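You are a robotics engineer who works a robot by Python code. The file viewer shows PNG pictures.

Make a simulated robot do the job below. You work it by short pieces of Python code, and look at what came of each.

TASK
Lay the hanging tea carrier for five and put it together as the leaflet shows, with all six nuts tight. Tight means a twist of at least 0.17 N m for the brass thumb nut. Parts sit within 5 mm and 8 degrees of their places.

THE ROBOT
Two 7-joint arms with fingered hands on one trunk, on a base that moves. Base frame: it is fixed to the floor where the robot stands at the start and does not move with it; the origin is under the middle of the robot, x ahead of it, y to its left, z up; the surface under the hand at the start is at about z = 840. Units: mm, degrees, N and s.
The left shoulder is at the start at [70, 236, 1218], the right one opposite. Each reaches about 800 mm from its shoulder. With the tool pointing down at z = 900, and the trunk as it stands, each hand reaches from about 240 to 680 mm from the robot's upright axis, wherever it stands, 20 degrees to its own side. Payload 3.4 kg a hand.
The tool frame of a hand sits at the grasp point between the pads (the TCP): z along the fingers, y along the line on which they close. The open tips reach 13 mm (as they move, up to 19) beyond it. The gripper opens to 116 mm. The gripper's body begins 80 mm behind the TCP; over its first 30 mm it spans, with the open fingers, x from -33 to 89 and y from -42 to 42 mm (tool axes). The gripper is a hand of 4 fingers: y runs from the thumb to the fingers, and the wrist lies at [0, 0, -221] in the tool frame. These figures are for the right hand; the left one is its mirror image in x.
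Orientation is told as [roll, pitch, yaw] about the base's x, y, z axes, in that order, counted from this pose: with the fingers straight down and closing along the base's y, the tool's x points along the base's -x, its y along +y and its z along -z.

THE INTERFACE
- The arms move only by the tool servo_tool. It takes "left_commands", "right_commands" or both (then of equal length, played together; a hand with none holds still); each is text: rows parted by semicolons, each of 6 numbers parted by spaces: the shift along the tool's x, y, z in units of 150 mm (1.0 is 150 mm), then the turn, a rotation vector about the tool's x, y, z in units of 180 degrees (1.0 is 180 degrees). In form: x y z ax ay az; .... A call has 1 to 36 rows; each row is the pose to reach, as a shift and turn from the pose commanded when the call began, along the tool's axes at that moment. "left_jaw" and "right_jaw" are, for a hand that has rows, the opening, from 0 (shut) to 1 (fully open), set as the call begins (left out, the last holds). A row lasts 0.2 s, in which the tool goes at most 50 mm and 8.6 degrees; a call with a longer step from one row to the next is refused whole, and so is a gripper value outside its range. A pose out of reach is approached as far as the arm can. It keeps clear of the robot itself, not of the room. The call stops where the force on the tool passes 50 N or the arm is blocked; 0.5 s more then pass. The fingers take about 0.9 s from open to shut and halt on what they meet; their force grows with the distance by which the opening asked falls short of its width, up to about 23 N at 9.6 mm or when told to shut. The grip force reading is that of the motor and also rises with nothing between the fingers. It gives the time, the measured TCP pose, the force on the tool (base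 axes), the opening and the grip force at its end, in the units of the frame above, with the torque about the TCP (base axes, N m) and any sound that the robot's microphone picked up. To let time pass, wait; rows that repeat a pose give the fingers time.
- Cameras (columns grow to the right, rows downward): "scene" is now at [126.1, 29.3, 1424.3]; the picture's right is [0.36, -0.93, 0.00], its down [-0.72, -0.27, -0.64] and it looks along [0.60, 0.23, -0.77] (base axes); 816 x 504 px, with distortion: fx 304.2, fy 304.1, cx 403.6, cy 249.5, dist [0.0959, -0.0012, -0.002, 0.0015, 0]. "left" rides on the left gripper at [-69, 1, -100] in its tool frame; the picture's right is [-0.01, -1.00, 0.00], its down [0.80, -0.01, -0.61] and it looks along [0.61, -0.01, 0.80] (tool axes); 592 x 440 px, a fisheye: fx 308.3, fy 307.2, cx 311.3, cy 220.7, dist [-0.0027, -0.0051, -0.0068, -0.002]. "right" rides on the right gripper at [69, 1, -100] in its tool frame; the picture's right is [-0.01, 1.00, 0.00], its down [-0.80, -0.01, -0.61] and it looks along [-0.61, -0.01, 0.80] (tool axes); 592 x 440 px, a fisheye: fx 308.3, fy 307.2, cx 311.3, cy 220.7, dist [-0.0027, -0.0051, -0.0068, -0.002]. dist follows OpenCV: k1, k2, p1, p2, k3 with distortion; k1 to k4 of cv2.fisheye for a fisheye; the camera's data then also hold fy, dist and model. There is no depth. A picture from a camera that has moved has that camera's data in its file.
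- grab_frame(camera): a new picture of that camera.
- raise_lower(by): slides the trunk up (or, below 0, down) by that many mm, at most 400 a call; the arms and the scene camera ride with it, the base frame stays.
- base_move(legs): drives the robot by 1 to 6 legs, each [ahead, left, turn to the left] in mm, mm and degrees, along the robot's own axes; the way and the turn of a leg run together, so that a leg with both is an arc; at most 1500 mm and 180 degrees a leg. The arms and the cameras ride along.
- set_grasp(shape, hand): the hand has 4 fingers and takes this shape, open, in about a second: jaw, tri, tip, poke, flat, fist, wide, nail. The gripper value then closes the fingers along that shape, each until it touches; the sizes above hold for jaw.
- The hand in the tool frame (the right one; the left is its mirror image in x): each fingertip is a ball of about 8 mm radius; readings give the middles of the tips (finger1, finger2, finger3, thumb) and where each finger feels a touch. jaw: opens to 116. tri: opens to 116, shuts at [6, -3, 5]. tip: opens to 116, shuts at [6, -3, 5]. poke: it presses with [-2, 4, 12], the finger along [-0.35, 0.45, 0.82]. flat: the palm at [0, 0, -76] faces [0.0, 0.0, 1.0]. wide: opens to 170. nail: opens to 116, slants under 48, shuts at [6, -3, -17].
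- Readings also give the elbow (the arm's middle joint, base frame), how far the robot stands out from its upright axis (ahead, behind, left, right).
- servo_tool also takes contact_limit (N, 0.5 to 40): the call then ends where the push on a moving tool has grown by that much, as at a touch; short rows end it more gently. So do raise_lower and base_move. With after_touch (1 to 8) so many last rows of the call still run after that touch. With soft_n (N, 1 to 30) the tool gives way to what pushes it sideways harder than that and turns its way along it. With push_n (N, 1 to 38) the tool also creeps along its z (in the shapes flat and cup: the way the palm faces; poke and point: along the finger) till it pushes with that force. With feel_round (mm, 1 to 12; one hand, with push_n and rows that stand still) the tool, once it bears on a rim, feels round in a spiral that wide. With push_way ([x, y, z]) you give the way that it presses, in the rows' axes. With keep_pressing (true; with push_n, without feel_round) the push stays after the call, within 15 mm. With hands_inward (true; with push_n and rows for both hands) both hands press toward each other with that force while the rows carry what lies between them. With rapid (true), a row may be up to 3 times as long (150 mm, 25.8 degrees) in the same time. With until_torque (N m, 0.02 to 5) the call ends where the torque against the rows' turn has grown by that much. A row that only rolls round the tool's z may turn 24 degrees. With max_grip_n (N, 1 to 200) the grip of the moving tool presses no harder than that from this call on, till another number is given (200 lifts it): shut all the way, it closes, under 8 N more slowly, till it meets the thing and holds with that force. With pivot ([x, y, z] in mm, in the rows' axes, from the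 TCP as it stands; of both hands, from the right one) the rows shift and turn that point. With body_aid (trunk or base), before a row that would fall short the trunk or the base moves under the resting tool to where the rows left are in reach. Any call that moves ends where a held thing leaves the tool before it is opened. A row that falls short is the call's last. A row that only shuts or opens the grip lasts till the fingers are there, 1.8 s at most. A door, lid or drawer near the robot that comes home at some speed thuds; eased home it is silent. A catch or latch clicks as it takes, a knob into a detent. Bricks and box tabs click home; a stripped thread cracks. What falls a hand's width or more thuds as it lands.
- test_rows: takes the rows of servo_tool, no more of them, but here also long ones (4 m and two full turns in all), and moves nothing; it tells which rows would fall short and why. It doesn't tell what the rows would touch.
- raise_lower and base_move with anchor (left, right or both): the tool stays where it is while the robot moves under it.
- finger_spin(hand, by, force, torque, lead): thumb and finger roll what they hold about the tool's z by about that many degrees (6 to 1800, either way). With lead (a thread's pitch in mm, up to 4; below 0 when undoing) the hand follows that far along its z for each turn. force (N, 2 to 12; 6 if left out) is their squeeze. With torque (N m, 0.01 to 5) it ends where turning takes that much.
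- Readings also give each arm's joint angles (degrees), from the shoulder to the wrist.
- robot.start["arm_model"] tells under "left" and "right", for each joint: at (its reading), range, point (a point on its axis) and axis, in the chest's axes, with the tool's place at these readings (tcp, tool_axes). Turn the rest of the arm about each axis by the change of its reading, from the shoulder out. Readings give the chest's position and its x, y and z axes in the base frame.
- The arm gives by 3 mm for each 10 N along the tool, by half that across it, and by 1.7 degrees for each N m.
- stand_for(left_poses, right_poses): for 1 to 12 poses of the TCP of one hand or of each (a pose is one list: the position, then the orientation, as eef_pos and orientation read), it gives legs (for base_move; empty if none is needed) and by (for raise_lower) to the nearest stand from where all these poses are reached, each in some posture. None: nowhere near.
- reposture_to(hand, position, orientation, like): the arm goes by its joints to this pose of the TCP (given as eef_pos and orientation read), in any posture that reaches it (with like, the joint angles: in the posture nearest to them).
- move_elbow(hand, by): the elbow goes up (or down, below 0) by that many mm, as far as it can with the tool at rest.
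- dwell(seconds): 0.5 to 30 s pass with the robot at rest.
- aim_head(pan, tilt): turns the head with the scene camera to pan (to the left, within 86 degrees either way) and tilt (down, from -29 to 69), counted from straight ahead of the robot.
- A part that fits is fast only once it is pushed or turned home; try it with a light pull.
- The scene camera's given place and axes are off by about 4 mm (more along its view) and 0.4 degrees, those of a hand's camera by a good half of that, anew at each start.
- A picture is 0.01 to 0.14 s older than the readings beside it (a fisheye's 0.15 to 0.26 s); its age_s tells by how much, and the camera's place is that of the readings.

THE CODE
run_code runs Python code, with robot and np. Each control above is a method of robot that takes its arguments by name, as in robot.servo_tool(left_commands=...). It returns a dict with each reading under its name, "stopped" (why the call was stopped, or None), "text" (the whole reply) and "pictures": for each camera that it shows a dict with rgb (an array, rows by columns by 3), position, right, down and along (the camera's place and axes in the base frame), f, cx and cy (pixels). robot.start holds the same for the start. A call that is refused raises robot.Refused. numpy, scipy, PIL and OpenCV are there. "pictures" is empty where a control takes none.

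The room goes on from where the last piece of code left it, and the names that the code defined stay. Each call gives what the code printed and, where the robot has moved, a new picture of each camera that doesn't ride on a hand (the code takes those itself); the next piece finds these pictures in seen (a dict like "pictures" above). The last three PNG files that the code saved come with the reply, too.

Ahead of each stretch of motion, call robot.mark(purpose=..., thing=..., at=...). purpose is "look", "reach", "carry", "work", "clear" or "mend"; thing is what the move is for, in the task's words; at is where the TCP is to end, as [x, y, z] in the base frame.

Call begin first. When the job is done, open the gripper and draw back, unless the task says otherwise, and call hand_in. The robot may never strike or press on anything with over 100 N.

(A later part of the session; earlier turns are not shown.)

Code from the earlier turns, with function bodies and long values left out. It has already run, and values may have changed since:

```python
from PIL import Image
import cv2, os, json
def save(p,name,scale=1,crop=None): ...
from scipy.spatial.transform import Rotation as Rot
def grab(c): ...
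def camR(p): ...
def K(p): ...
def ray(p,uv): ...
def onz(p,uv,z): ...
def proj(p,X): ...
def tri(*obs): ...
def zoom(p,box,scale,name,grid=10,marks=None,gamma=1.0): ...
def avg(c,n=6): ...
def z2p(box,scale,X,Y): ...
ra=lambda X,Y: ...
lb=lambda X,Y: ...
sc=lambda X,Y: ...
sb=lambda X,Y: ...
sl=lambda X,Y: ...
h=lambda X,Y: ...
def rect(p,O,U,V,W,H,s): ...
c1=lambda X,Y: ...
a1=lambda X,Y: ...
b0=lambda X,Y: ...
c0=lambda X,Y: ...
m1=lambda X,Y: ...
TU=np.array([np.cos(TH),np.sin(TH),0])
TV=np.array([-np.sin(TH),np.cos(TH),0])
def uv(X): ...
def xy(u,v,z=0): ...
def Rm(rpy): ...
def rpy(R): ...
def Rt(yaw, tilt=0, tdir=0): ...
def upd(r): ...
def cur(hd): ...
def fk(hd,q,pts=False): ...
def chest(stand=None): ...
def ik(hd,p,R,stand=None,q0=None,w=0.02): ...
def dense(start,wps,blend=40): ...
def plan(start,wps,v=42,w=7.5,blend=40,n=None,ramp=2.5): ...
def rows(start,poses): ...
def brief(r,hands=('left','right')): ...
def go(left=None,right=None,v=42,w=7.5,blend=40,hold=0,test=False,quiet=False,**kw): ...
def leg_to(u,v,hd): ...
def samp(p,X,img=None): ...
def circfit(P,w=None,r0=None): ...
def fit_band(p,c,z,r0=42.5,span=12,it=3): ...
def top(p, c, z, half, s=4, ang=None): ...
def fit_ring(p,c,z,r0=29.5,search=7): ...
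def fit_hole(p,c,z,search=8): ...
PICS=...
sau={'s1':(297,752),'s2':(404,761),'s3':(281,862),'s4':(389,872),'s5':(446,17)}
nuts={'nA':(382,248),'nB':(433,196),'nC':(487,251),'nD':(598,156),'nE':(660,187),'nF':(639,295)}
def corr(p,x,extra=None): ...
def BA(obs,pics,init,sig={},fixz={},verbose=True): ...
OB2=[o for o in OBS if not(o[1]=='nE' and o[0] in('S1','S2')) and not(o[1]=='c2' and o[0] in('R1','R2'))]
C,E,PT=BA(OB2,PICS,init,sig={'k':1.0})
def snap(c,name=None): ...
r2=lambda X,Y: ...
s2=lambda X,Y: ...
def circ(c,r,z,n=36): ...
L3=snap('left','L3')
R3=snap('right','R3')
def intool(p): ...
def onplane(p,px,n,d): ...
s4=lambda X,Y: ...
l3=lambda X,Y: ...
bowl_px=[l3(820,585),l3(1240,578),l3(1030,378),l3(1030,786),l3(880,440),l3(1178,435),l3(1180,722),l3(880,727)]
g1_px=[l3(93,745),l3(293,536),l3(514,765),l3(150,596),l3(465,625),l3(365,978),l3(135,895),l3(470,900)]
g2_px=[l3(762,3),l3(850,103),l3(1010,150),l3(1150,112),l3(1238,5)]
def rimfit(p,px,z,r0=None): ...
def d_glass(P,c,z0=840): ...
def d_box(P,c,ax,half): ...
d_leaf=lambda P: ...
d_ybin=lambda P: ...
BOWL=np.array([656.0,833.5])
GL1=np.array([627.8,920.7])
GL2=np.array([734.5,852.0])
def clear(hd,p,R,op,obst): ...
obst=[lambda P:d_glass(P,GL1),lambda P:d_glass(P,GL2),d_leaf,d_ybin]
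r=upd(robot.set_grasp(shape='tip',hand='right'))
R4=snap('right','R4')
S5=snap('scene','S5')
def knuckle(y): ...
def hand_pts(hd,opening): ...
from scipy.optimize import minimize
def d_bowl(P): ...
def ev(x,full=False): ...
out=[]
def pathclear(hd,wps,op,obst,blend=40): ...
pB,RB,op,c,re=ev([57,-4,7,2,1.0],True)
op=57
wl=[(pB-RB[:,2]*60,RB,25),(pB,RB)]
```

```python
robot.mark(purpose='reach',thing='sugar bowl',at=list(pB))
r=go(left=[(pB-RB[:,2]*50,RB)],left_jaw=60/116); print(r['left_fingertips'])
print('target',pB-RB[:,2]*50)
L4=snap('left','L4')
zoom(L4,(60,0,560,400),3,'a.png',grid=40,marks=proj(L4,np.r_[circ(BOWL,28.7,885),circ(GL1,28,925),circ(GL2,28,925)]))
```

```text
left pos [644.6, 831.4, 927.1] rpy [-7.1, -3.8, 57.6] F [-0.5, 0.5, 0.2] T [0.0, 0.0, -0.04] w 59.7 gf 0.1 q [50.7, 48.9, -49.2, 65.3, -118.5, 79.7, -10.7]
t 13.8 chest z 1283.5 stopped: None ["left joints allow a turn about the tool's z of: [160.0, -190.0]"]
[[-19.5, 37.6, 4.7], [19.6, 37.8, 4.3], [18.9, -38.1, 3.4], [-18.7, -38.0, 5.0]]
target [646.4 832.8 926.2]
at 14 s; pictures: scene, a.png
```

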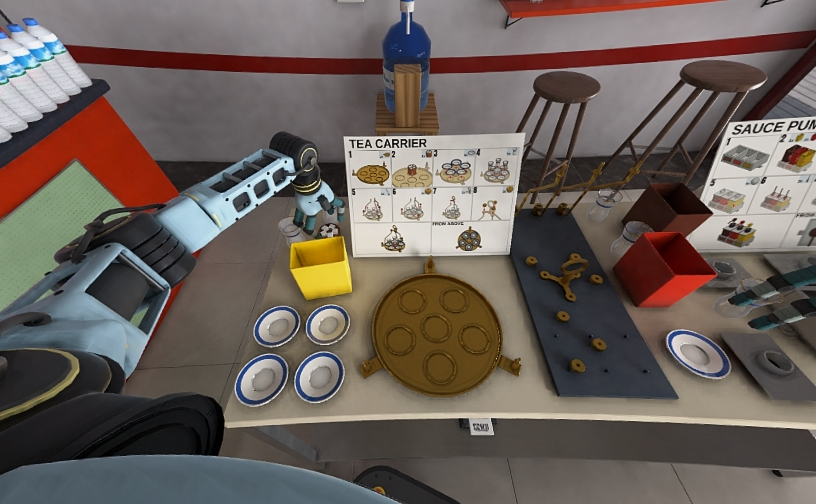

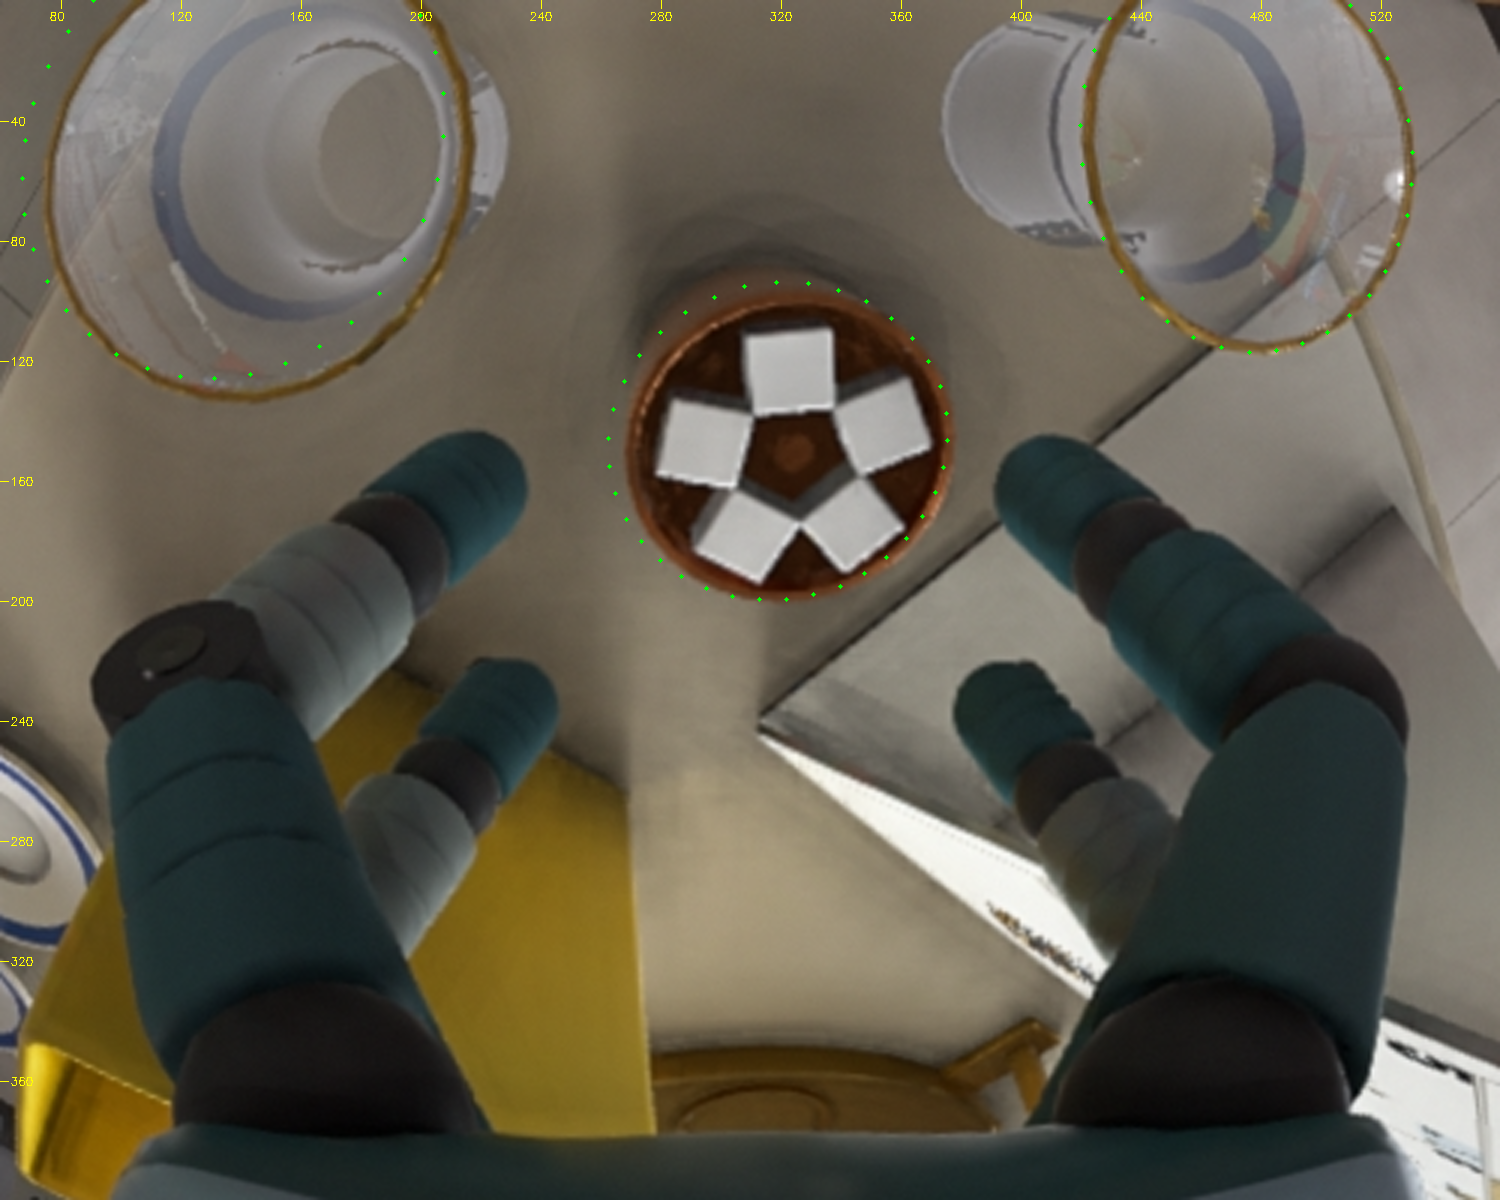

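```python
l4=lambda X,Y: z2p((60,0),3,X,Y)
bowl4=[l4(626,452),l4(954,440),l4(790,293),l4(790,602),l4(672,345),l4(905,338),l4(905,556),l4(675,562)]
g14=[l4(49,200),l4(235,397),l4(467,150),l4(100,343),l4(400,318),l4(85,55),l4(430,18)]
g24=[l4(1089,140),l4(1260,347),l4(1408,180),l4(1140,290),l4(1370,298),l4(1125,20),l4(1355,12)]
for z in (880,883,886): print('bowl',z,rimfit(L4,bowl4,z)[0],rimfit(L3,bowl_px,z)[0])
for z in (921,924,927): print(z,'g1',rimfit(L4,g14,z)[0],rimfit(L3,g1_px,z)[0],'g2',rimfit(L4,g24,z)[0],rimfit(L3,g2_px,z)[0])
for q in (L3,L4): 
    T=intool(q); print(T['position'],np.round(T['along'],3).tolist(),np.round(T['right'],3).tolist()); q2=dict(q['raw']); q2['tcp']=q['tcp']; print(' raw',intool(q2)['position'])
print(uv(onz(L4,l4(760,722),843)))
```

```text
bowl 880 [656.7 829.3  29. ] [655.5 832.9  29.4]
bowl 883 [656.9 830.5  28.4] [655.8 833.2  29. ]
bowl 886 [657.1 831.7  27.8] [656.  833.5  28.6]
921 g1 [626.9 917.4  28.6] [626.7 922.3  28.8] g2 [737.5 849.9  28.4] [735.8 852.1  27.6]
924 g1 [628.  916.7  27.8] [627.5 921.1  28.3] g2 [735.5 851.1  27.6] [734.8 852.1  27.2]
927 g1 [629.1 915.9  27. ] [628.3 919.9  27.8] g2 [733.5 852.2  26.8] [733.7 852.1  26.7]
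[-67.    1.2 -99.3] [0.607, -0.004, 0.794] [-0.011, -1.0, 0.004]
 raw [-67.9   0.3 -99.6]
[-68.5   1.6 -98.1] [0.608, -0.004, 0.794] [-0.008, -1.0, 0.001]
 raw [-69.5   0.7 -98.4]
[379.6 663.1 843. ]
at 14 s; pictures: none, as the robot has not moved
```

```python
pB2=pB+np.array([0.8,-2.8,0])
r=go(left=[(pB2-RB[:,2]*30,RB,15),(pB2,RB)],v=15,contact_limit=5)
if not r['stopped']:
    r=upd(robot.servo_tool(left_commands='0 0 0 0 0 0',left_jaw=0.0,max_grip_n=12)); brief(r,['left']); print(r['left_fingertips'])
L5=snap('left','L5'); save(L5,'a.png',2)
```

```text
left pos [653.6, 829.9, 877.2] rpy [-7.0, -4.2, 57.5] F [0.1, 0.2, -0.4] T [-0.02, -0.01, -0.04] w 59.7 gf 0.1 q [50.4, 42.7, -51.3, 54.0, -120.3, 73.0, -14.6]
t 16.4 chest z 1283.5 stopped: None ["left joints allow a turn about the tool's z of: [160.0, -200.0]"]
left pos [653.6, 829.9, 877.2] rpy [-7.0, -4.1, 57.6] F [-0.6, -1.1, 0.1] T [0.0, 0.0, -0.02] w 47.0 gf 12.2 q [50.4, 42.7, -51.3, 54.0, -120.3, 72.9, -14.6]
t 17.7 chest z 1283.5 stopped: None ['left_touch: [[-15.6, 23.7, 5.4], [13.7, 21.0, 5.6], [14.4, -23.5, 3.7], [-15.2, -28.5, 3.6]]', "left joints allow a turn about the tool's z of: [160.0, -200.0]"]
[[-18.7, 31.1, 4.8], [19.0, 25.7, 5.8], [18.8, -28.1, 5.4], [-19.7, -36.0, 4.8]]
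at 18 s; pictures: scene, a.png
```

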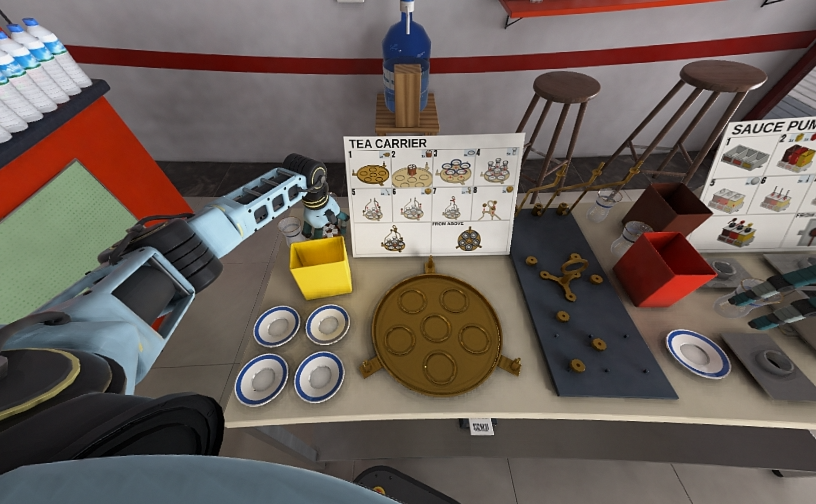

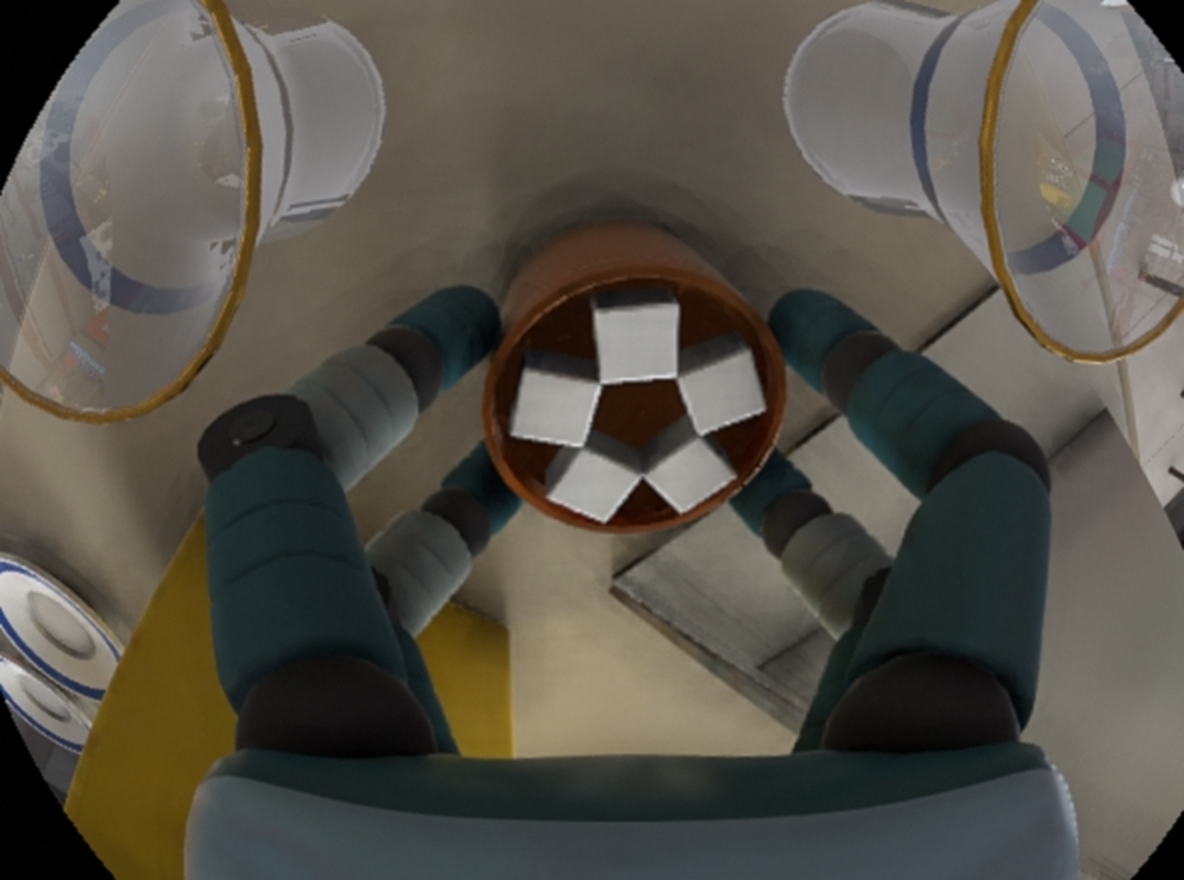

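```python
pg,Rg=cur('left')
l5=lambda X,Y:h(X,Y)
bowl5=[l5(483,410),l5(787,385),l5(630,268),l5(630,533),l5(525,310),l5(745,300),l5(745,490),l5(528,497)]
print([rimfit(L5,bowl5,z)[0] for z in (882,885)], pg)
KC=PT['k'][:2].copy()
off=np.r_[BOWL+np.array([1,-2.8]),840]-pg   # bowl base centre from TCP
hov=np.r_[KC,843+35]-off
wl=[(pg-Rg[:,2]*75,Rg,30),(xy(400,738,1045),Rg,50),(xy(250,570,1040),Rg,90),(hov+[0,0,25],Rg,30),(hov,Rg)]
print(pathclear('left',wl,47,obst))
robot.mark(purpose='carry',thing='sugar bowl',at=list(hov-[0,0,35]))
t=go(left=wl,test=True)
if 'every row' in t['text']:
    r=go(left=wl,v=38); print(r['left_fingertips'])
    L6=snap('left','L6'); save(L6,'a.png',2)
```

```text
[array([655.2, 830.2,  29.2]), array([655.8, 832. ,  28.3])] [653.6 829.9 877.2]
[ 8.6  7.1  2.9 33.5]
17 rows: every row is in reach
left fingertips at the last pose, as now bent (base frame): [[411.0, 561.0, 906.0], [394.0, 526.0, 904.0], [439.0, 497.0, 911.0], [466.0, 525.0, 914.0]]
left pos [423.8, 528.3, 912.0] rpy [-6.9, -4.2, 57.6] F [0.5, 0.1, -1.4] T [-0.02, 0.05, 0.0] w 43.1 gf 11.8 q [45.2, 26.9, -68.0, 104.8, -136.6, 95.9, 47.6]
t 22.5 chest z 1284.6 stopped: None ['left_touch: [[-17.5, 25.0, 4.6], [14.1, 19.0, 3.8], [15.6, -20.8, 4.2], [-16.7, -28.5, 3.6]]', "left joints allow a turn about the tool's z of: [240.0, -140.0]"]
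[[-19.5, 29.2, 4.7], [19.7, 22.7, 3.4], [18.6, -24.5, 3.8], [-19.0, -32.0, 4.1]]
at 23 s; pictures: scene, a.png
```

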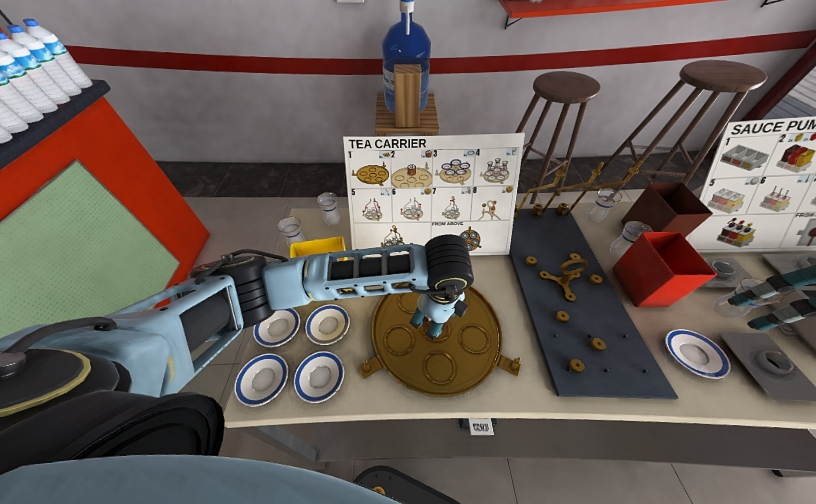

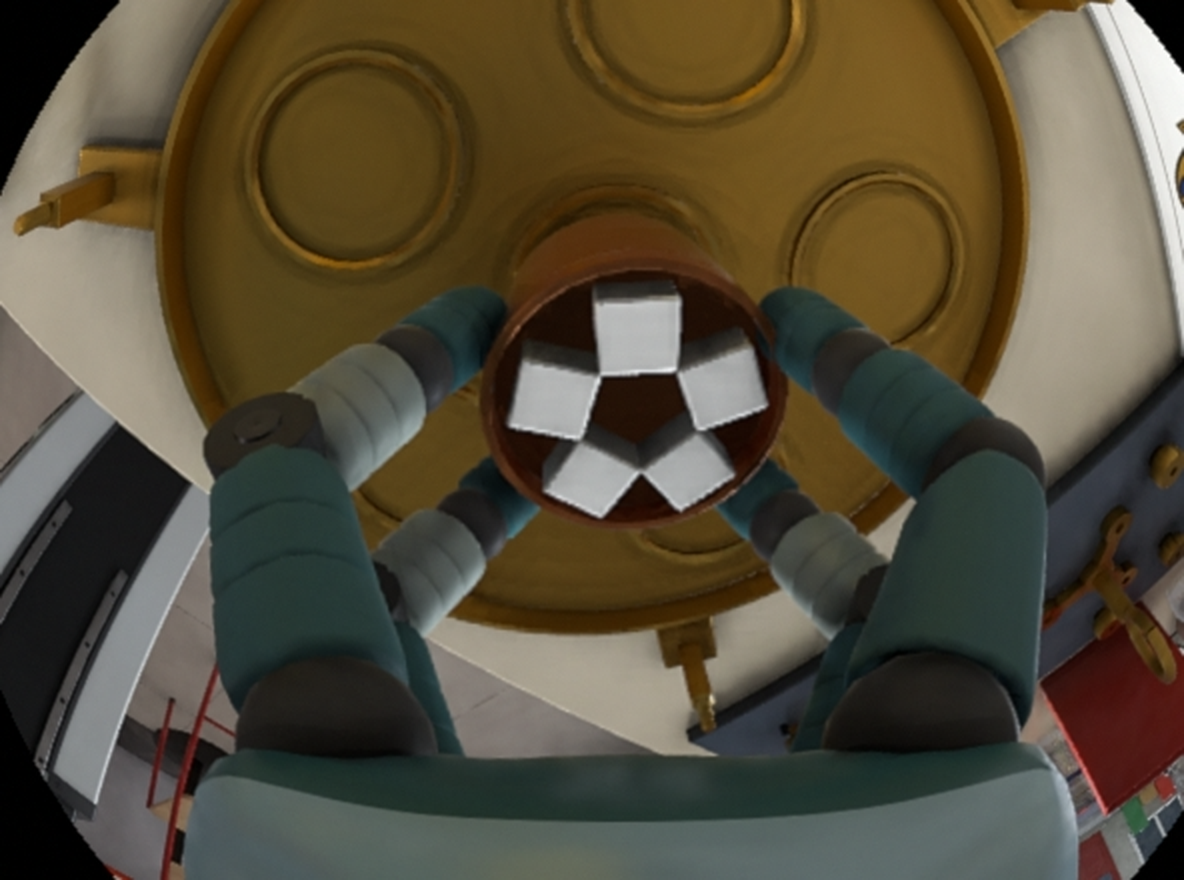

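```python
def topview(p,c,z,half,s,name,circles=(),pts=(),gamma=0.8):
    im=top(p,c,z,half,s); im=(255*(im/255.)**gamma).astype(np.uint8)
    def tp(X):
        d=np.array(X,float)[...,:2]-np.array(c[:2]); return np.stack([(half-d@TV[:2])*s,(half-d@TU[:2])*s],-1)
    for cc,rr in circles:
        for q in tp(circ(cc,rr,z,48)): cv2.circle(im,(int(q[0]),int(q[1])),1,(0,255,0),-1)
    for X in pts:
        q=tp(X); cv2.drawMarker(im,(int(q[0]),int(q[1])),(255,0,0),cv2.MARKER_CROSS,10,1)
    Image.fromarray(im).save(name)
    return lambda X,Y: np.array([c[0],c[1],z])+(half-Y/s)*TU+(half-X/s)*TV
TA=8.7
def ringpos(c,a=None): 
    a=TA if a is None else a
    return [np.array(c[:2])+85.5*np.array([np.cos(np.radians(a+180+72*i)),np.sin(np.radians(a+180+72*i))]) for i in range(5)]
tv=topview(L6,KC,844.5,150,5,'a.png',circles=[(q,29.5) for q in ringpos(KC)+[KC]])
bowl6=[h(481,400),h(787,378),h(630,259),h(630,530),h(525,300),h(745,292),h(745,487),h(528,494)]
print([rimfit(L6,bowl6,z)[0] for z in (917,920,923)])
for q in ringpos(KC)[2:]: print(q,fit_ring(L6,q,844.5))
zoom(L6,(230,80,410,280),6,'b.png')
```

```text
[array([427.5, 530.2,  29.4]), array([428.1, 531.9,  28.5]), array([428.6, 533.6,  27.6])]
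[504.3 489.9] (array([506.6, 486.1, 844.5]), np.float64(0.14684542695249228))
[489.1 589.3] None
[389.9 605.5] (array([391.7, 604.2, 844.5]), np.float64(0.2263356867740509))
at 23 s; pictures: a.png, b.png
```

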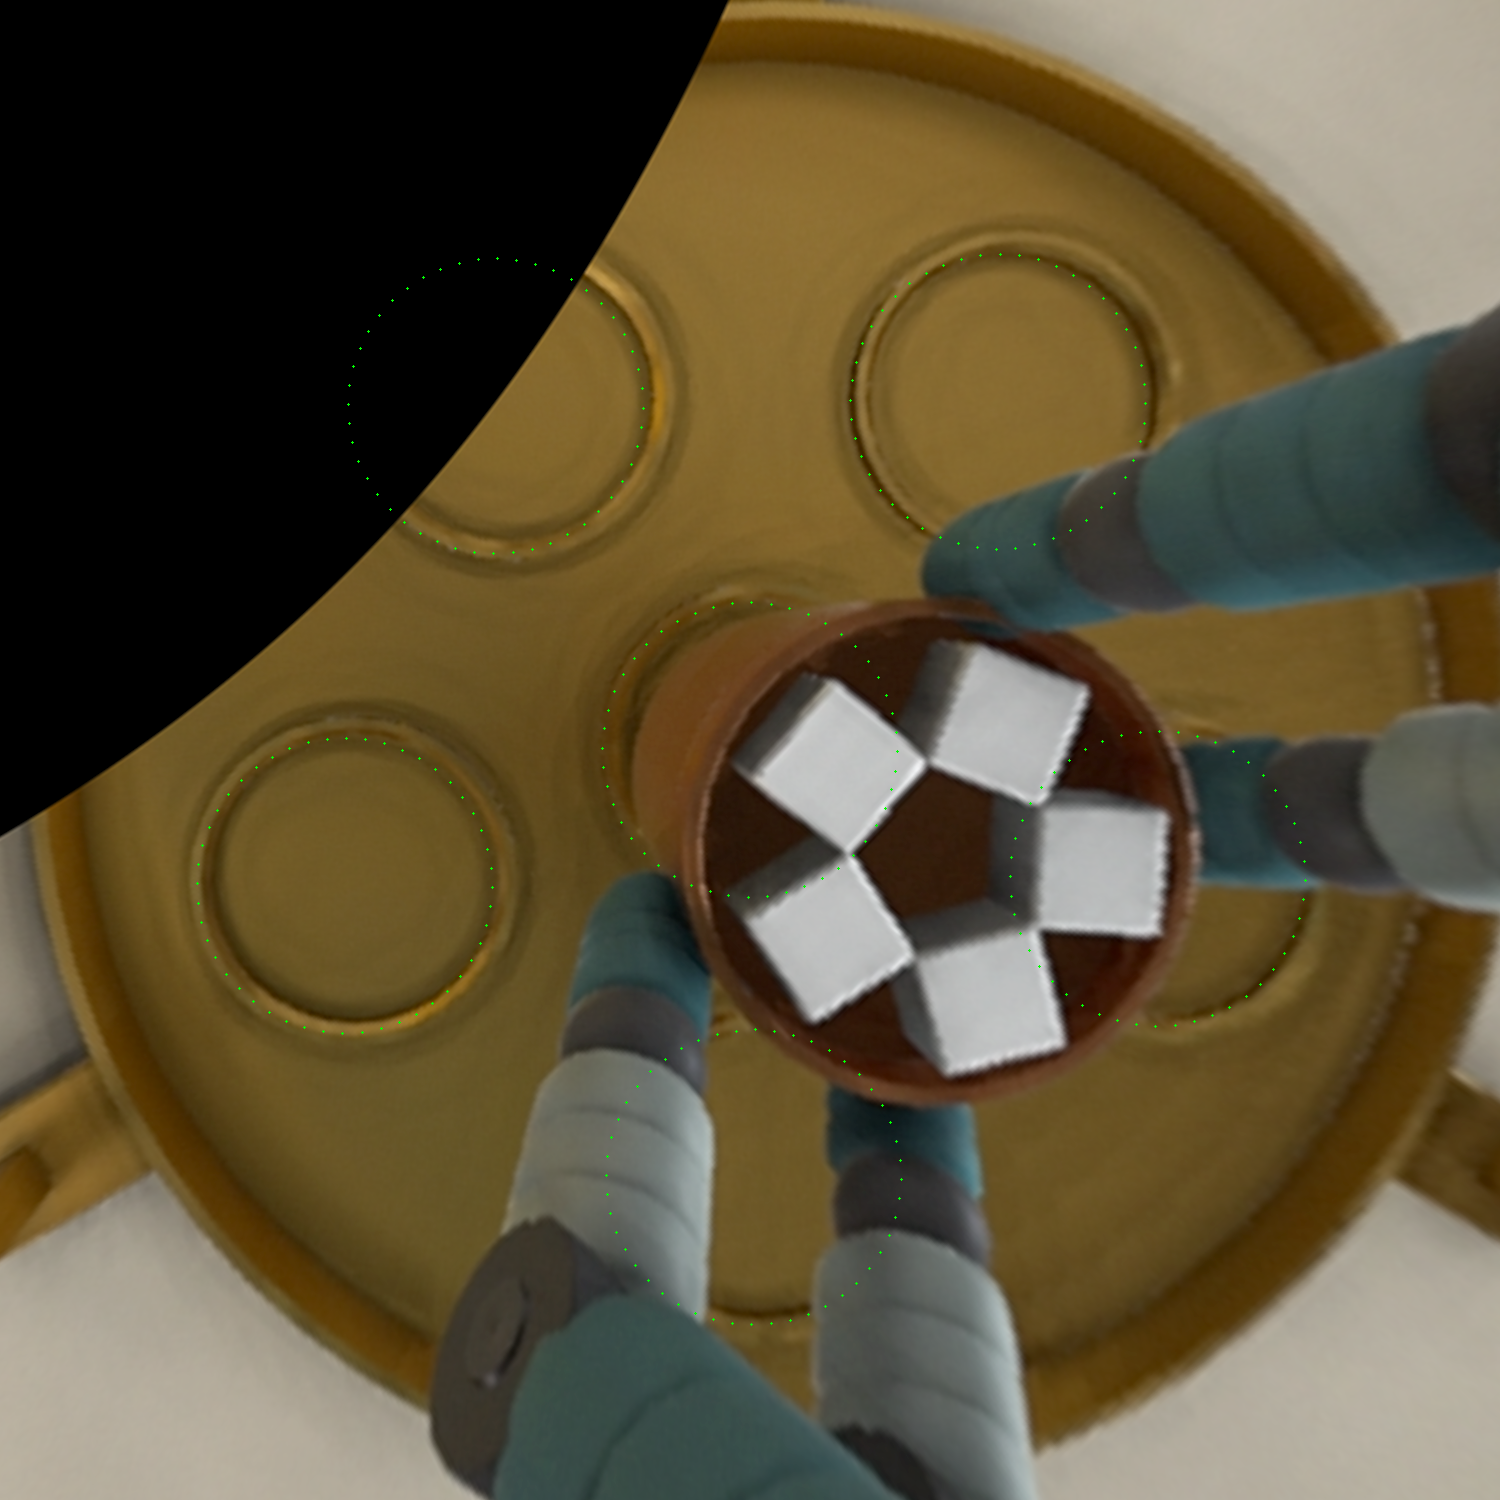

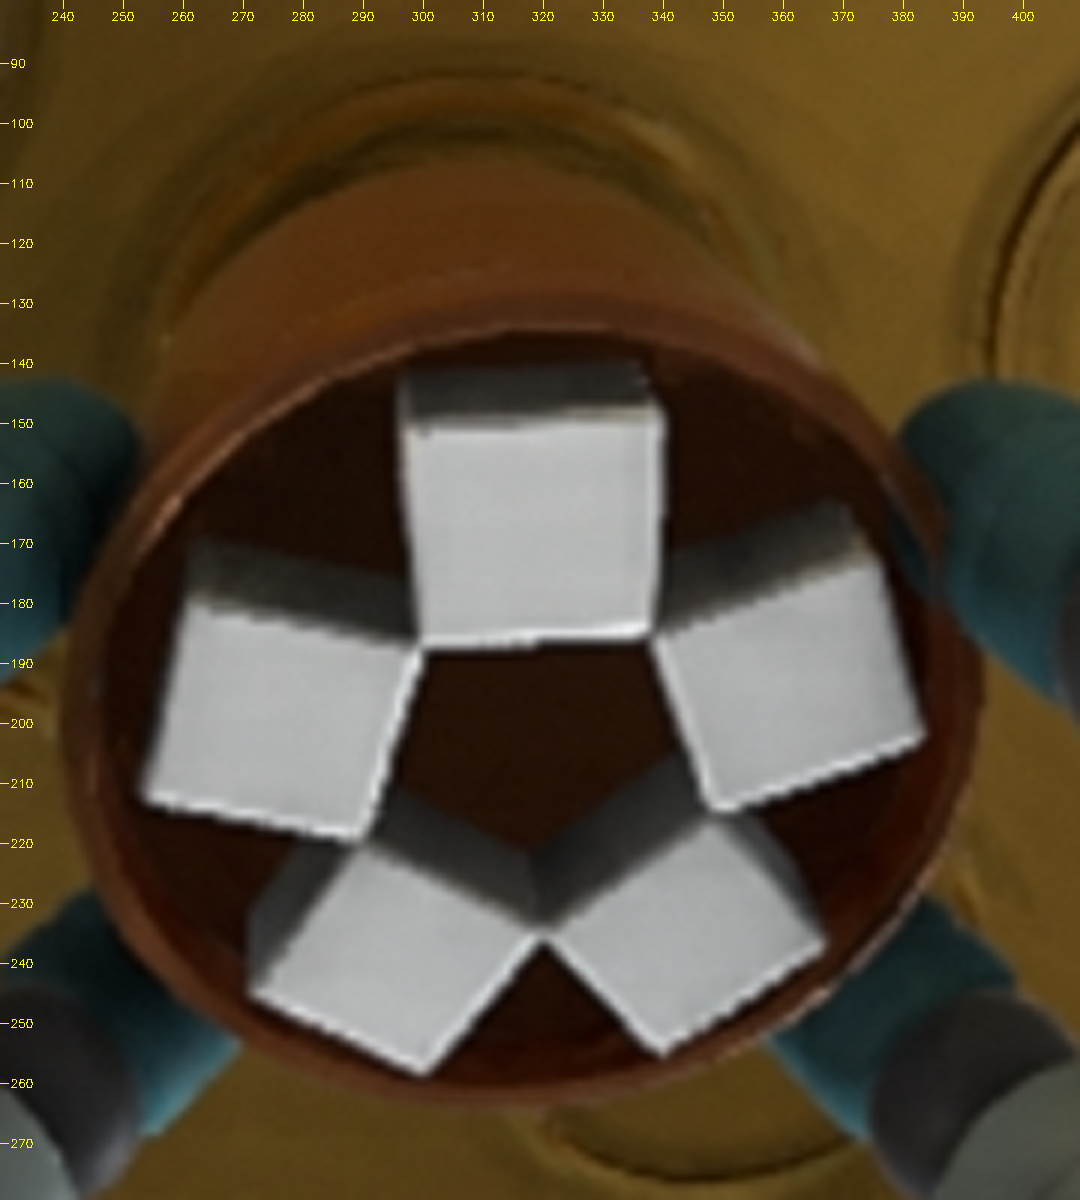

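```python
l6=lambda X,Y: z2p((230,80),6,X,Y)
foot=[l6(482,163),l6(400,172),l6(330,200),l6(270,238),l6(570,172),l6(640,197),l6(700,235)]
f5=[h(618,221),h(580,226),h(548,243),h(660,228),h(690,245)]
print('foot now',rimfit(L6,foot,875)[0],rimfit(L6,foot,875,26)[0],' at grasp',rimfit(L5,f5,840,26)[0])
print('rings',tv(352,875),tv(1017,391),'pred',ringpos(KC)[4],ringpos(KC)[2])
cring=[l6(480,92),l6(330,125),l6(225,210),l6(165,340),l6(630,125),l6(715,205)]
print('centre ring',rimfit(L6,cring,845.5,30)[0])
```

```text
foot now [428.9 530.3  27.3] [429.8 531.5  26. ]  at grasp [656.4 832.   26. ]
rings [392.2 604.3 844.5] [507.  486.5 844.5] pred [389.9 605.5] [504.3 489.9]
centre ring [430.  527.4  30. ]
at 23 s; pictures: none, as the robot has not moved
```

```python
p,R=cur('left'); tgt=p+np.array([1.3,-4.0,0]); 
r=go(left=[(np.r_[tgt[:2],890],R,8),(np.r_[tgt[:2],874],R)],v=10,contact_limit=3)
L7=snap('left','L7'); save(L7,'a.png',2)
```

```text
left pos [426.4, 523.4, 881.0] rpy [-6.9, -4.2, 57.6] F [0.0, 0.2, 0.2] T [0.04, 0.03, 0.02] w 43.3 gf 12.1 q [43.6, 25.4, -70.2, 100.1, -139.0, 91.5, 46.8]
t 25.0 chest z 1284.5 stopped: stopped in row 7 (left hand): the force on the tool changed by as much as was asked; the commanded pose now lies on the row's line, as far along as the tool got ['left_touch: [[-17.0, 24.4, 3.8], [14.8, 19.1, 4.7], [15.1, -20.7, 4.0], [-16.3, -27.7, 3.2]]', "left joints allow a turn about the tool's z of: [240.0, -140.0]", "stopped in row 7 (left hand): the force on the tool changed by as much as was asked; the commanded pose now lies on the row's line, as far along as the tool got"]
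at 25 s; pictures: scene, a.png
```

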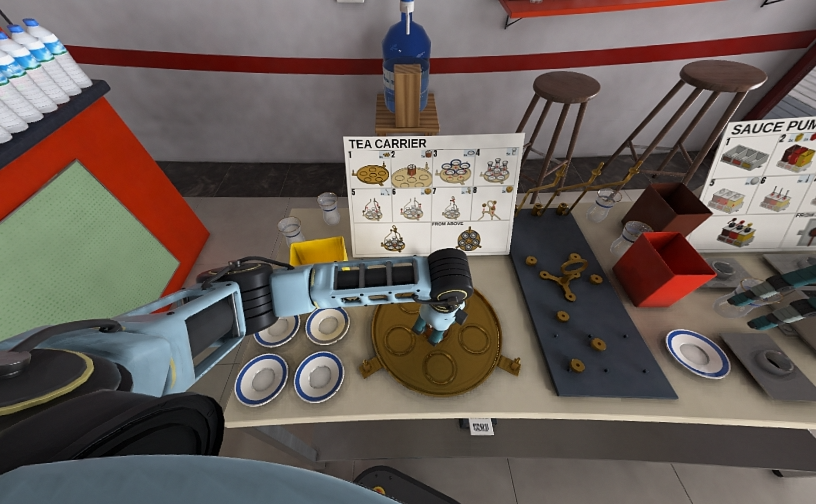

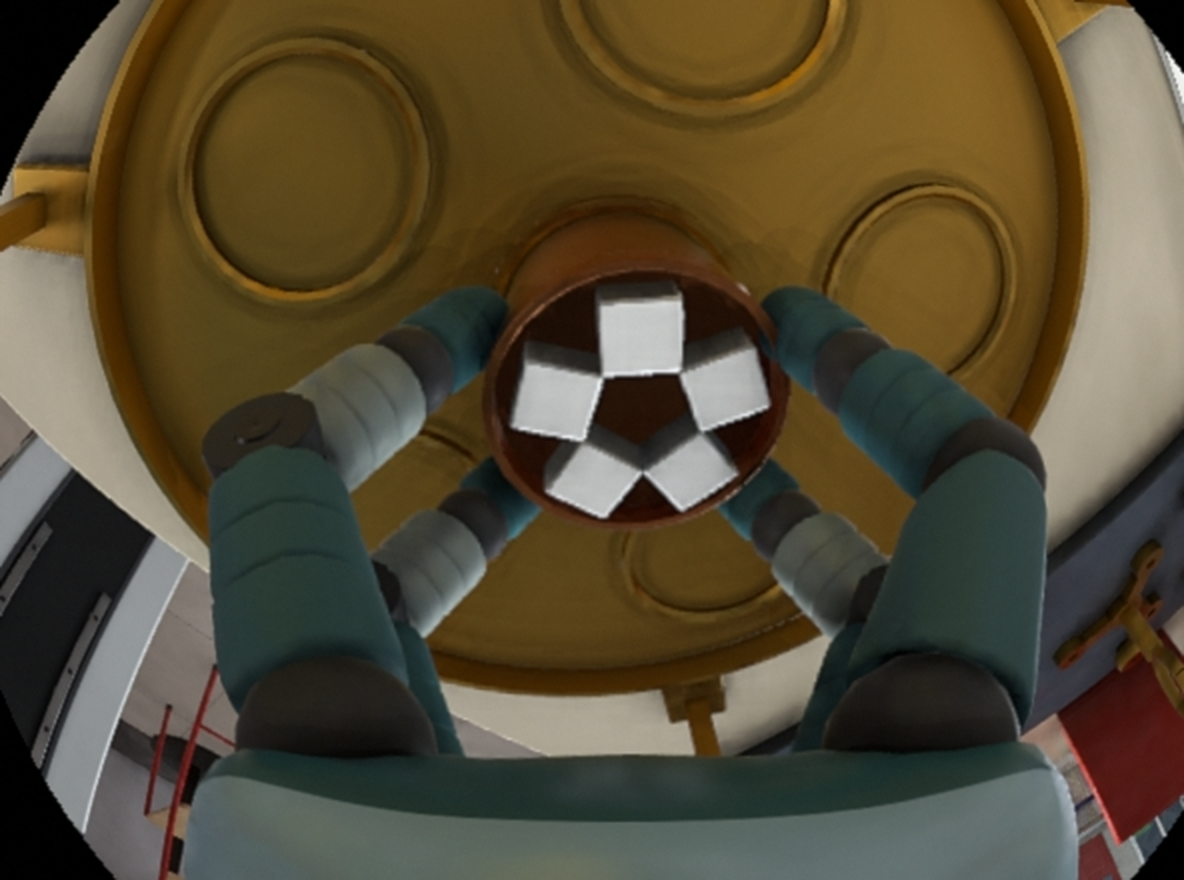

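```python
def d_cyl(c,r,z0,z1): return lambda P:d_box(np.c_[np.hypot(P[:,0]-c[0],P[:,1]-c[1]),0*P[:,0],P[:,2]],np.array([0,0,(z0+z1)/2]),np.eye(3),np.array([r,1,(z1-z0)/2]))
POST=[KC+177*np.array([np.cos(np.radians(TA+120*i)),np.sin(np.radians(TA+120*i))]) for i in range(3)]
env=[d_leaf,d_ybin]+[d_cyl(q,7,840,897) for q in POST]
_go=go
def go(left=None,right=None,v=42,w=7.5,blend=40,hold=0,pre=0,test=False,quiet=False,check=True,**kw):
    hs={k:x for k,x in(('left',left),('right',right)) if x is not None}
    pl={k:plan(cur(k),x,v,w,blend) for k,x in hs.items()}
    N=max(len(x) for x in pl.values())
    pl={k:plan(cur(k),x,v,w,blend,n=N) for k,x in hs.items()}
    pl={k:[cur(k)]*pre+x+[x[-1]]*hold for k,x in pl.items()}
    assert N+hold+pre<=36,N
    a={k+'_commands':rows(cur(k),x) for k,x in pl.items()}
    if test or check:
        t=robot.test_rows(**a)
        if test: print(N,'rows:',t['text']); return t
        if 'every row is in reach' not in t['text']: raise RuntimeError(t['text'])
    r=upd(robot.servo_tool(**a,**kw))
    if not quiet: brief(r,hs.keys())
    return r
def brief(r,hands=('left','right')):
    for hd in hands:
        print(hd,'pos',r[hd+'_eef_pos'],'rpy',r[hd+'_orientation'],'F',r[hd+'_ft_force'],'T',r[hd+'_wrist_torque'],'w',r[hd+'_grip_width'],'gf',r[hd+'_finger_force'],'q',np.round(r[hd+'_joint angles']).astype(int).tolist())
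    known=('time','left_','right_','trunk','robot x','stands','chest','head','left joints','right joints')
    ex=[l for l in r['text'].split('\n') if not l.startswith(known) or 'touch' in l]
    print('  t',r['time'],'chest z',r['chest position'][2],ex)
p,R=cur('left'); s4c=PT['s4'][:2]; Rs=Rt(53.2)
wl=[(p-R[:,2]*70,R,35),(np.r_[s4c+[0,-40],960],Rs,50),(np.r_[s4c,895],Rs)]
print(pathclear('left',wl,100,env))
robot.mark(purpose='reach',thing='first saucer (after letting go of the sugar bowl)',at=[*s4c,859])
r=go(left=wl,pre=3,left_jaw=101/116)
L8=snap('left','L8'); S6=snap('scene','S6'); save(L8,'a.png',2); zoom(S6,(350,250,530,410),6,'b.png')
print([fit_band(L8,PT[k],856) for k in('s4','s2','s3','s1')])
```

```text
[146.   10.6 112.   44.4 124.4]
left pos [388.7, 878.9, 895.1] rpy [-0.1, -0.1, 53.4] F [0.0, 0.4, 0.6] T [0.0, -0.01, 0.02] w 100.8 gf 0.1 q [23, 95, -59, 121, -106, 56, 9]
  t 30.4 chest z 1283.2 []
[(array([388.8, 873.8, 856. ]), np.float64(41.49238092916986), np.float64(0.06052342836450464), 90), (array([404.6, 765.8, 856. ]), np.float64(41.32809769128672), np.float64(0.09542305126576878), 51), (array([280.7, 857.7, 856. ]), np.float64(41.151209916624005), np.float64(0.16016773328649236), 61), (array([296.4, 750. , 856. ]), np.float64(41.3984792172647), np.float64(0.075972359894795), 90)]
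at 30 s; pictures: scene, a.png, b.png
```

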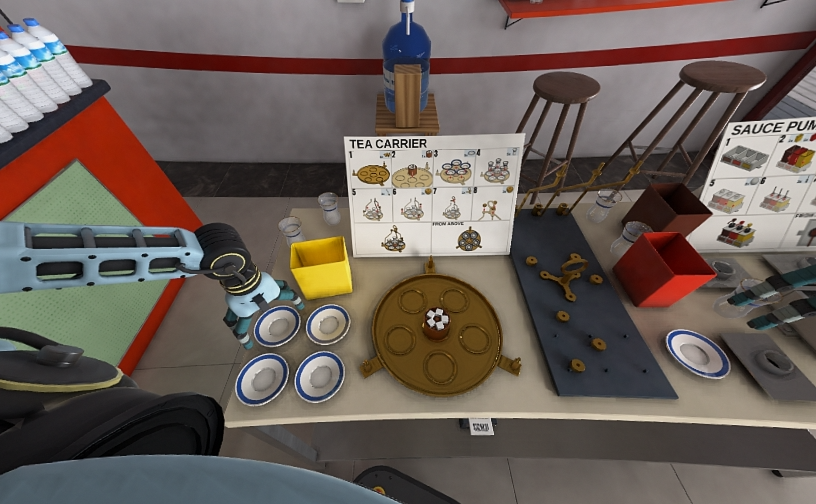

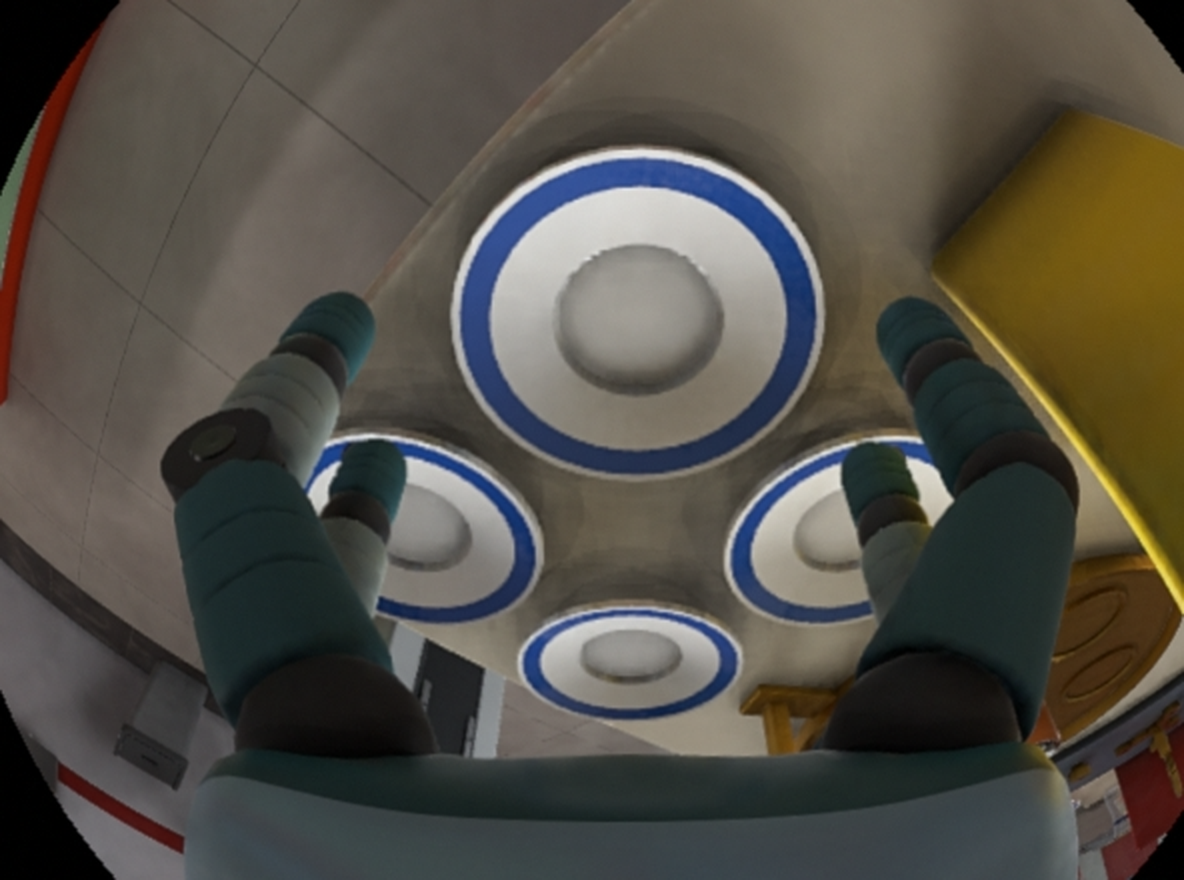

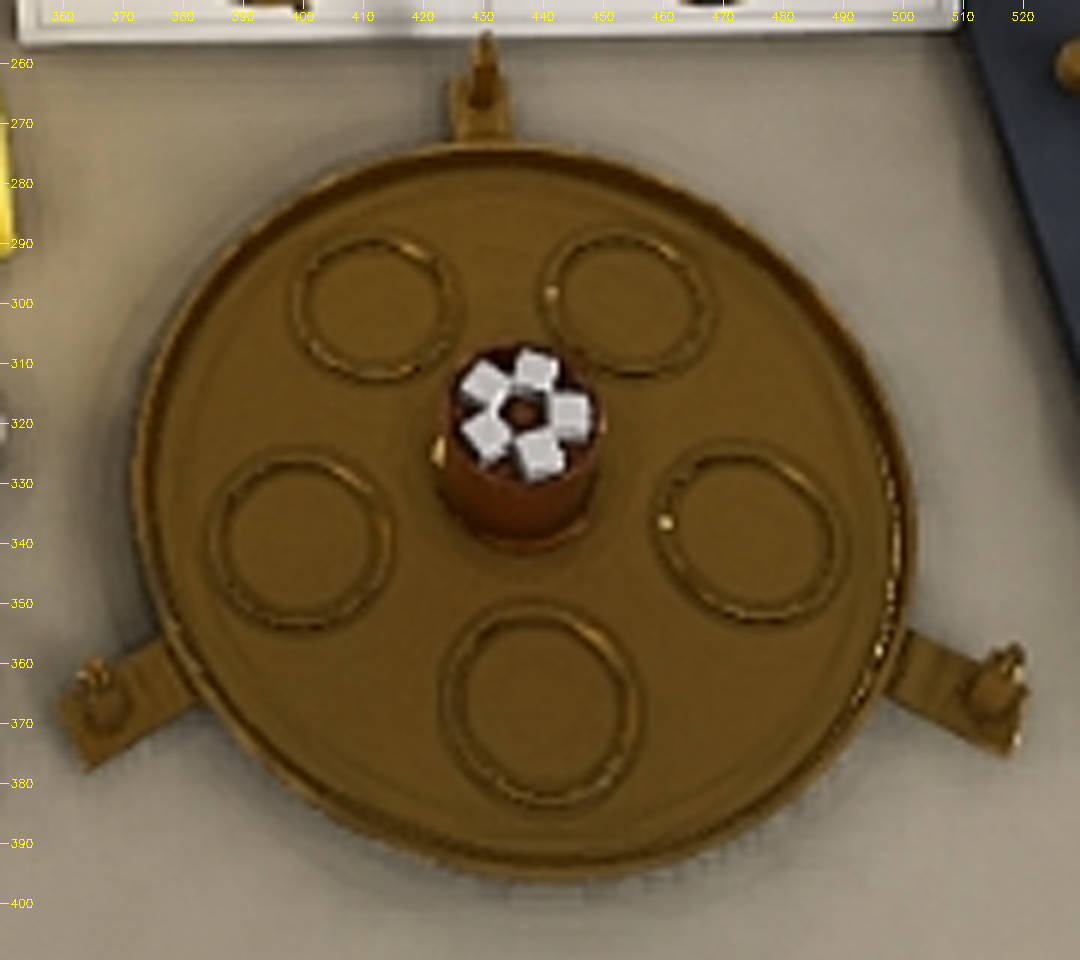

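```python
def addview(name,q,keys,z=856):
    PICS[name]=(q['raw'],q['cam'],2)
    for k in keys:
        if k[0]=='s':
            f=fit_band(q,PT[k],z)
            if f and f[3]>48 and f[2]<0.4: OB2.append((name,k,proj(q,f[0])[0]))
        elif k[0] in 'nc':
            f=fit_hole(q,PT[k],PT[k][2])
            if f and f[1]>20: OB2.append((name,k,proj(q,f[0])[0]))
    print(name,[o[1] for o in OB2 if o[0]==name])
addview('L8',L8,['s1','s2','s3','s4']); addview('S6',S6,list(sau)+list(nuts)+['c1','c3']); addview('R3',R3,['s5','nA','nB','nD','nE','c1','c2'])
def cpx(q,px,z): g=rimfit(q,px,z)[0]; return proj(q,[g[0],g[1],z])[0]
for nm,q in(('L3',L3),('L4',L4),('L6',L6)): PICS[nm]=(q['raw'],'left',2)
OB2+=[('L3','b',cpx(L3,bowl_px,885)),('L4','b',cpx(L4,bowl4,885)),('L3','g1',cpx(L3,g1_px,925)),('L4','g1',cpx(L4,g14,925)),('L3','g2',cpx(L3,g2_px,925)),('L4','g2',cpx(L4,g24,925)),
      ('S1','g1',np.array(c1(214,268))),('S1','g2',np.array(c1(588,146))),('S2','g2',np.array(s2(369,592))),('S6','b',np.array(s4(596,846))),
      ('L6','k4',proj(L6,tv(352,875))[0]),('L6','k2',proj(L6,tv(1017,391))[0])]
init=dict(PT); init.update(b=np.r_[BOWL,885],g1=np.r_[GL1,925],g2=np.r_[GL2,925])
C,E,PT=BA(OB2,PICS,init,sig={'k':1.0,'g':0.7,'b':0.7})
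```

```text
L8 ['s1', 's2', 's3', 's4']
S6 ['s1', 's3', 's4', 's5', 'nA', 'nB', 'nC', 'nD', 'nE', 'nF', 'c1', 'c3']
R3 ['s5', 'nA', 'nB', 'nD', 'nE', 'c1', 'c2']
rms 0.5314123605912476
scene [-2.71, 0.98, -0.51, -0.18, -0.03, -0.01]
left [-0.81, -1.2, -1.63, 0.09, 0.03, -0.09]
right [-0.26, 1.19, 0.0, 0.19, -0.09, -0.13]
L0 [0.07, 0.06, -0.0, 0.02, -0.01, 0.02]
L1 [-0.4, -1.32, -0.05, -0.15, 0.07, -0.01]
L2 [0.26, 0.43, -0.46, 0.05, -0.08, -0.02]
L3 [0.11, -0.2, -0.13, -0.02, -0.02, 0.04]
L4 [0.03, 0.17, 0.32, 0.0, -0.0, -0.04]
L6 [-0.45, -0.33, -0.14, -0.02, 0.04, 0.0]
L8 [0.15, 1.02, 0.41, 0.02, -0.0, -0.02]
R0 [0.14, 0.05, 0.05, 0.01, -0.03, -0.0]
R1 [-0.2, -0.55, 0.32, -0.09, 0.05, -0.02]
R2 [0.36, 0.28, -0.53, 0.08, -0.05, -0.04]
R3 [-0.05, 0.01, 0.19, 0.02, -0.03, 0.05]
S0 [-0.1, 0.03, 0.04, 0.04, 0.02, -0.02]
S1 [0.11, 0.06, -0.02, 0.01, -0.02, 0.01]
S2 [0.02, 0.06, -0.03, -0.02, 0.0, 0.01]
S6 [-0.1, -0.04, -0.01, -0.02, 0.0, 0.0]
b [658.4 833.  884.8] [438.  730.6 884.8]
c1 [545.2 223.9 859.1] [239.1 143.8 859.1]
c2 [613.5 198.4 859.2] [303.  108.9 859.2]
c3 [601.6 270.1 859.1] [301.4 181.5 859.1]
g1 [631.1 918.4 929.4] [423.1 819.  929.4]
g2 [738.4 852.4 923.3] [519.9 738.4 923.3]
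k [430.5 528.4 845.7] [169.  461.6 845.7]
k0 [346.3 515.4 845.7] [ 83.7 460.8 845.7]
k1 [416.4 443.3 845.7] [142.8 379.4 845.7]
k2 [507.3 488.7 845.7] [239.3 411.3 845.7]
k3 [492.2 588.8 845.7] [238.6 512.6 845.7]
k4 [393.  605.4 845.7] [142.8 543.2 845.7]
nA [381.5 250.8 867.6] [ 80.8 193.8 867.6]
nB [432.3 198.6 867.6] [123.6 135.  867.6]
nC [487.1 254.1 867.6] [185.8 182.  867.6]
nD [598.8 158.5 867.5] [282.7  71.4 867.5]
nE [661.7 190.6 867.5] [349.6  94.2 867.5]
nF [638.8 297.6 867.5] [342.2 203.5 867.5]
s1 [297.9 752.3 856.9] [ 69.6 702.1 856.9]
s2 [406.4 768.1 856.9] [179.3 702.3 856.9]
s3 [282.1 860.8 857. ] [ 69.5 811.7 857. ]
s4 [390.7 876.8 856.9] [179.2 812.1 856.9]
s5 [447.6  20.1 856.9] [113.3 -43.9 856.9]
at 30 s; pictures: none, as the robot has not moved
```

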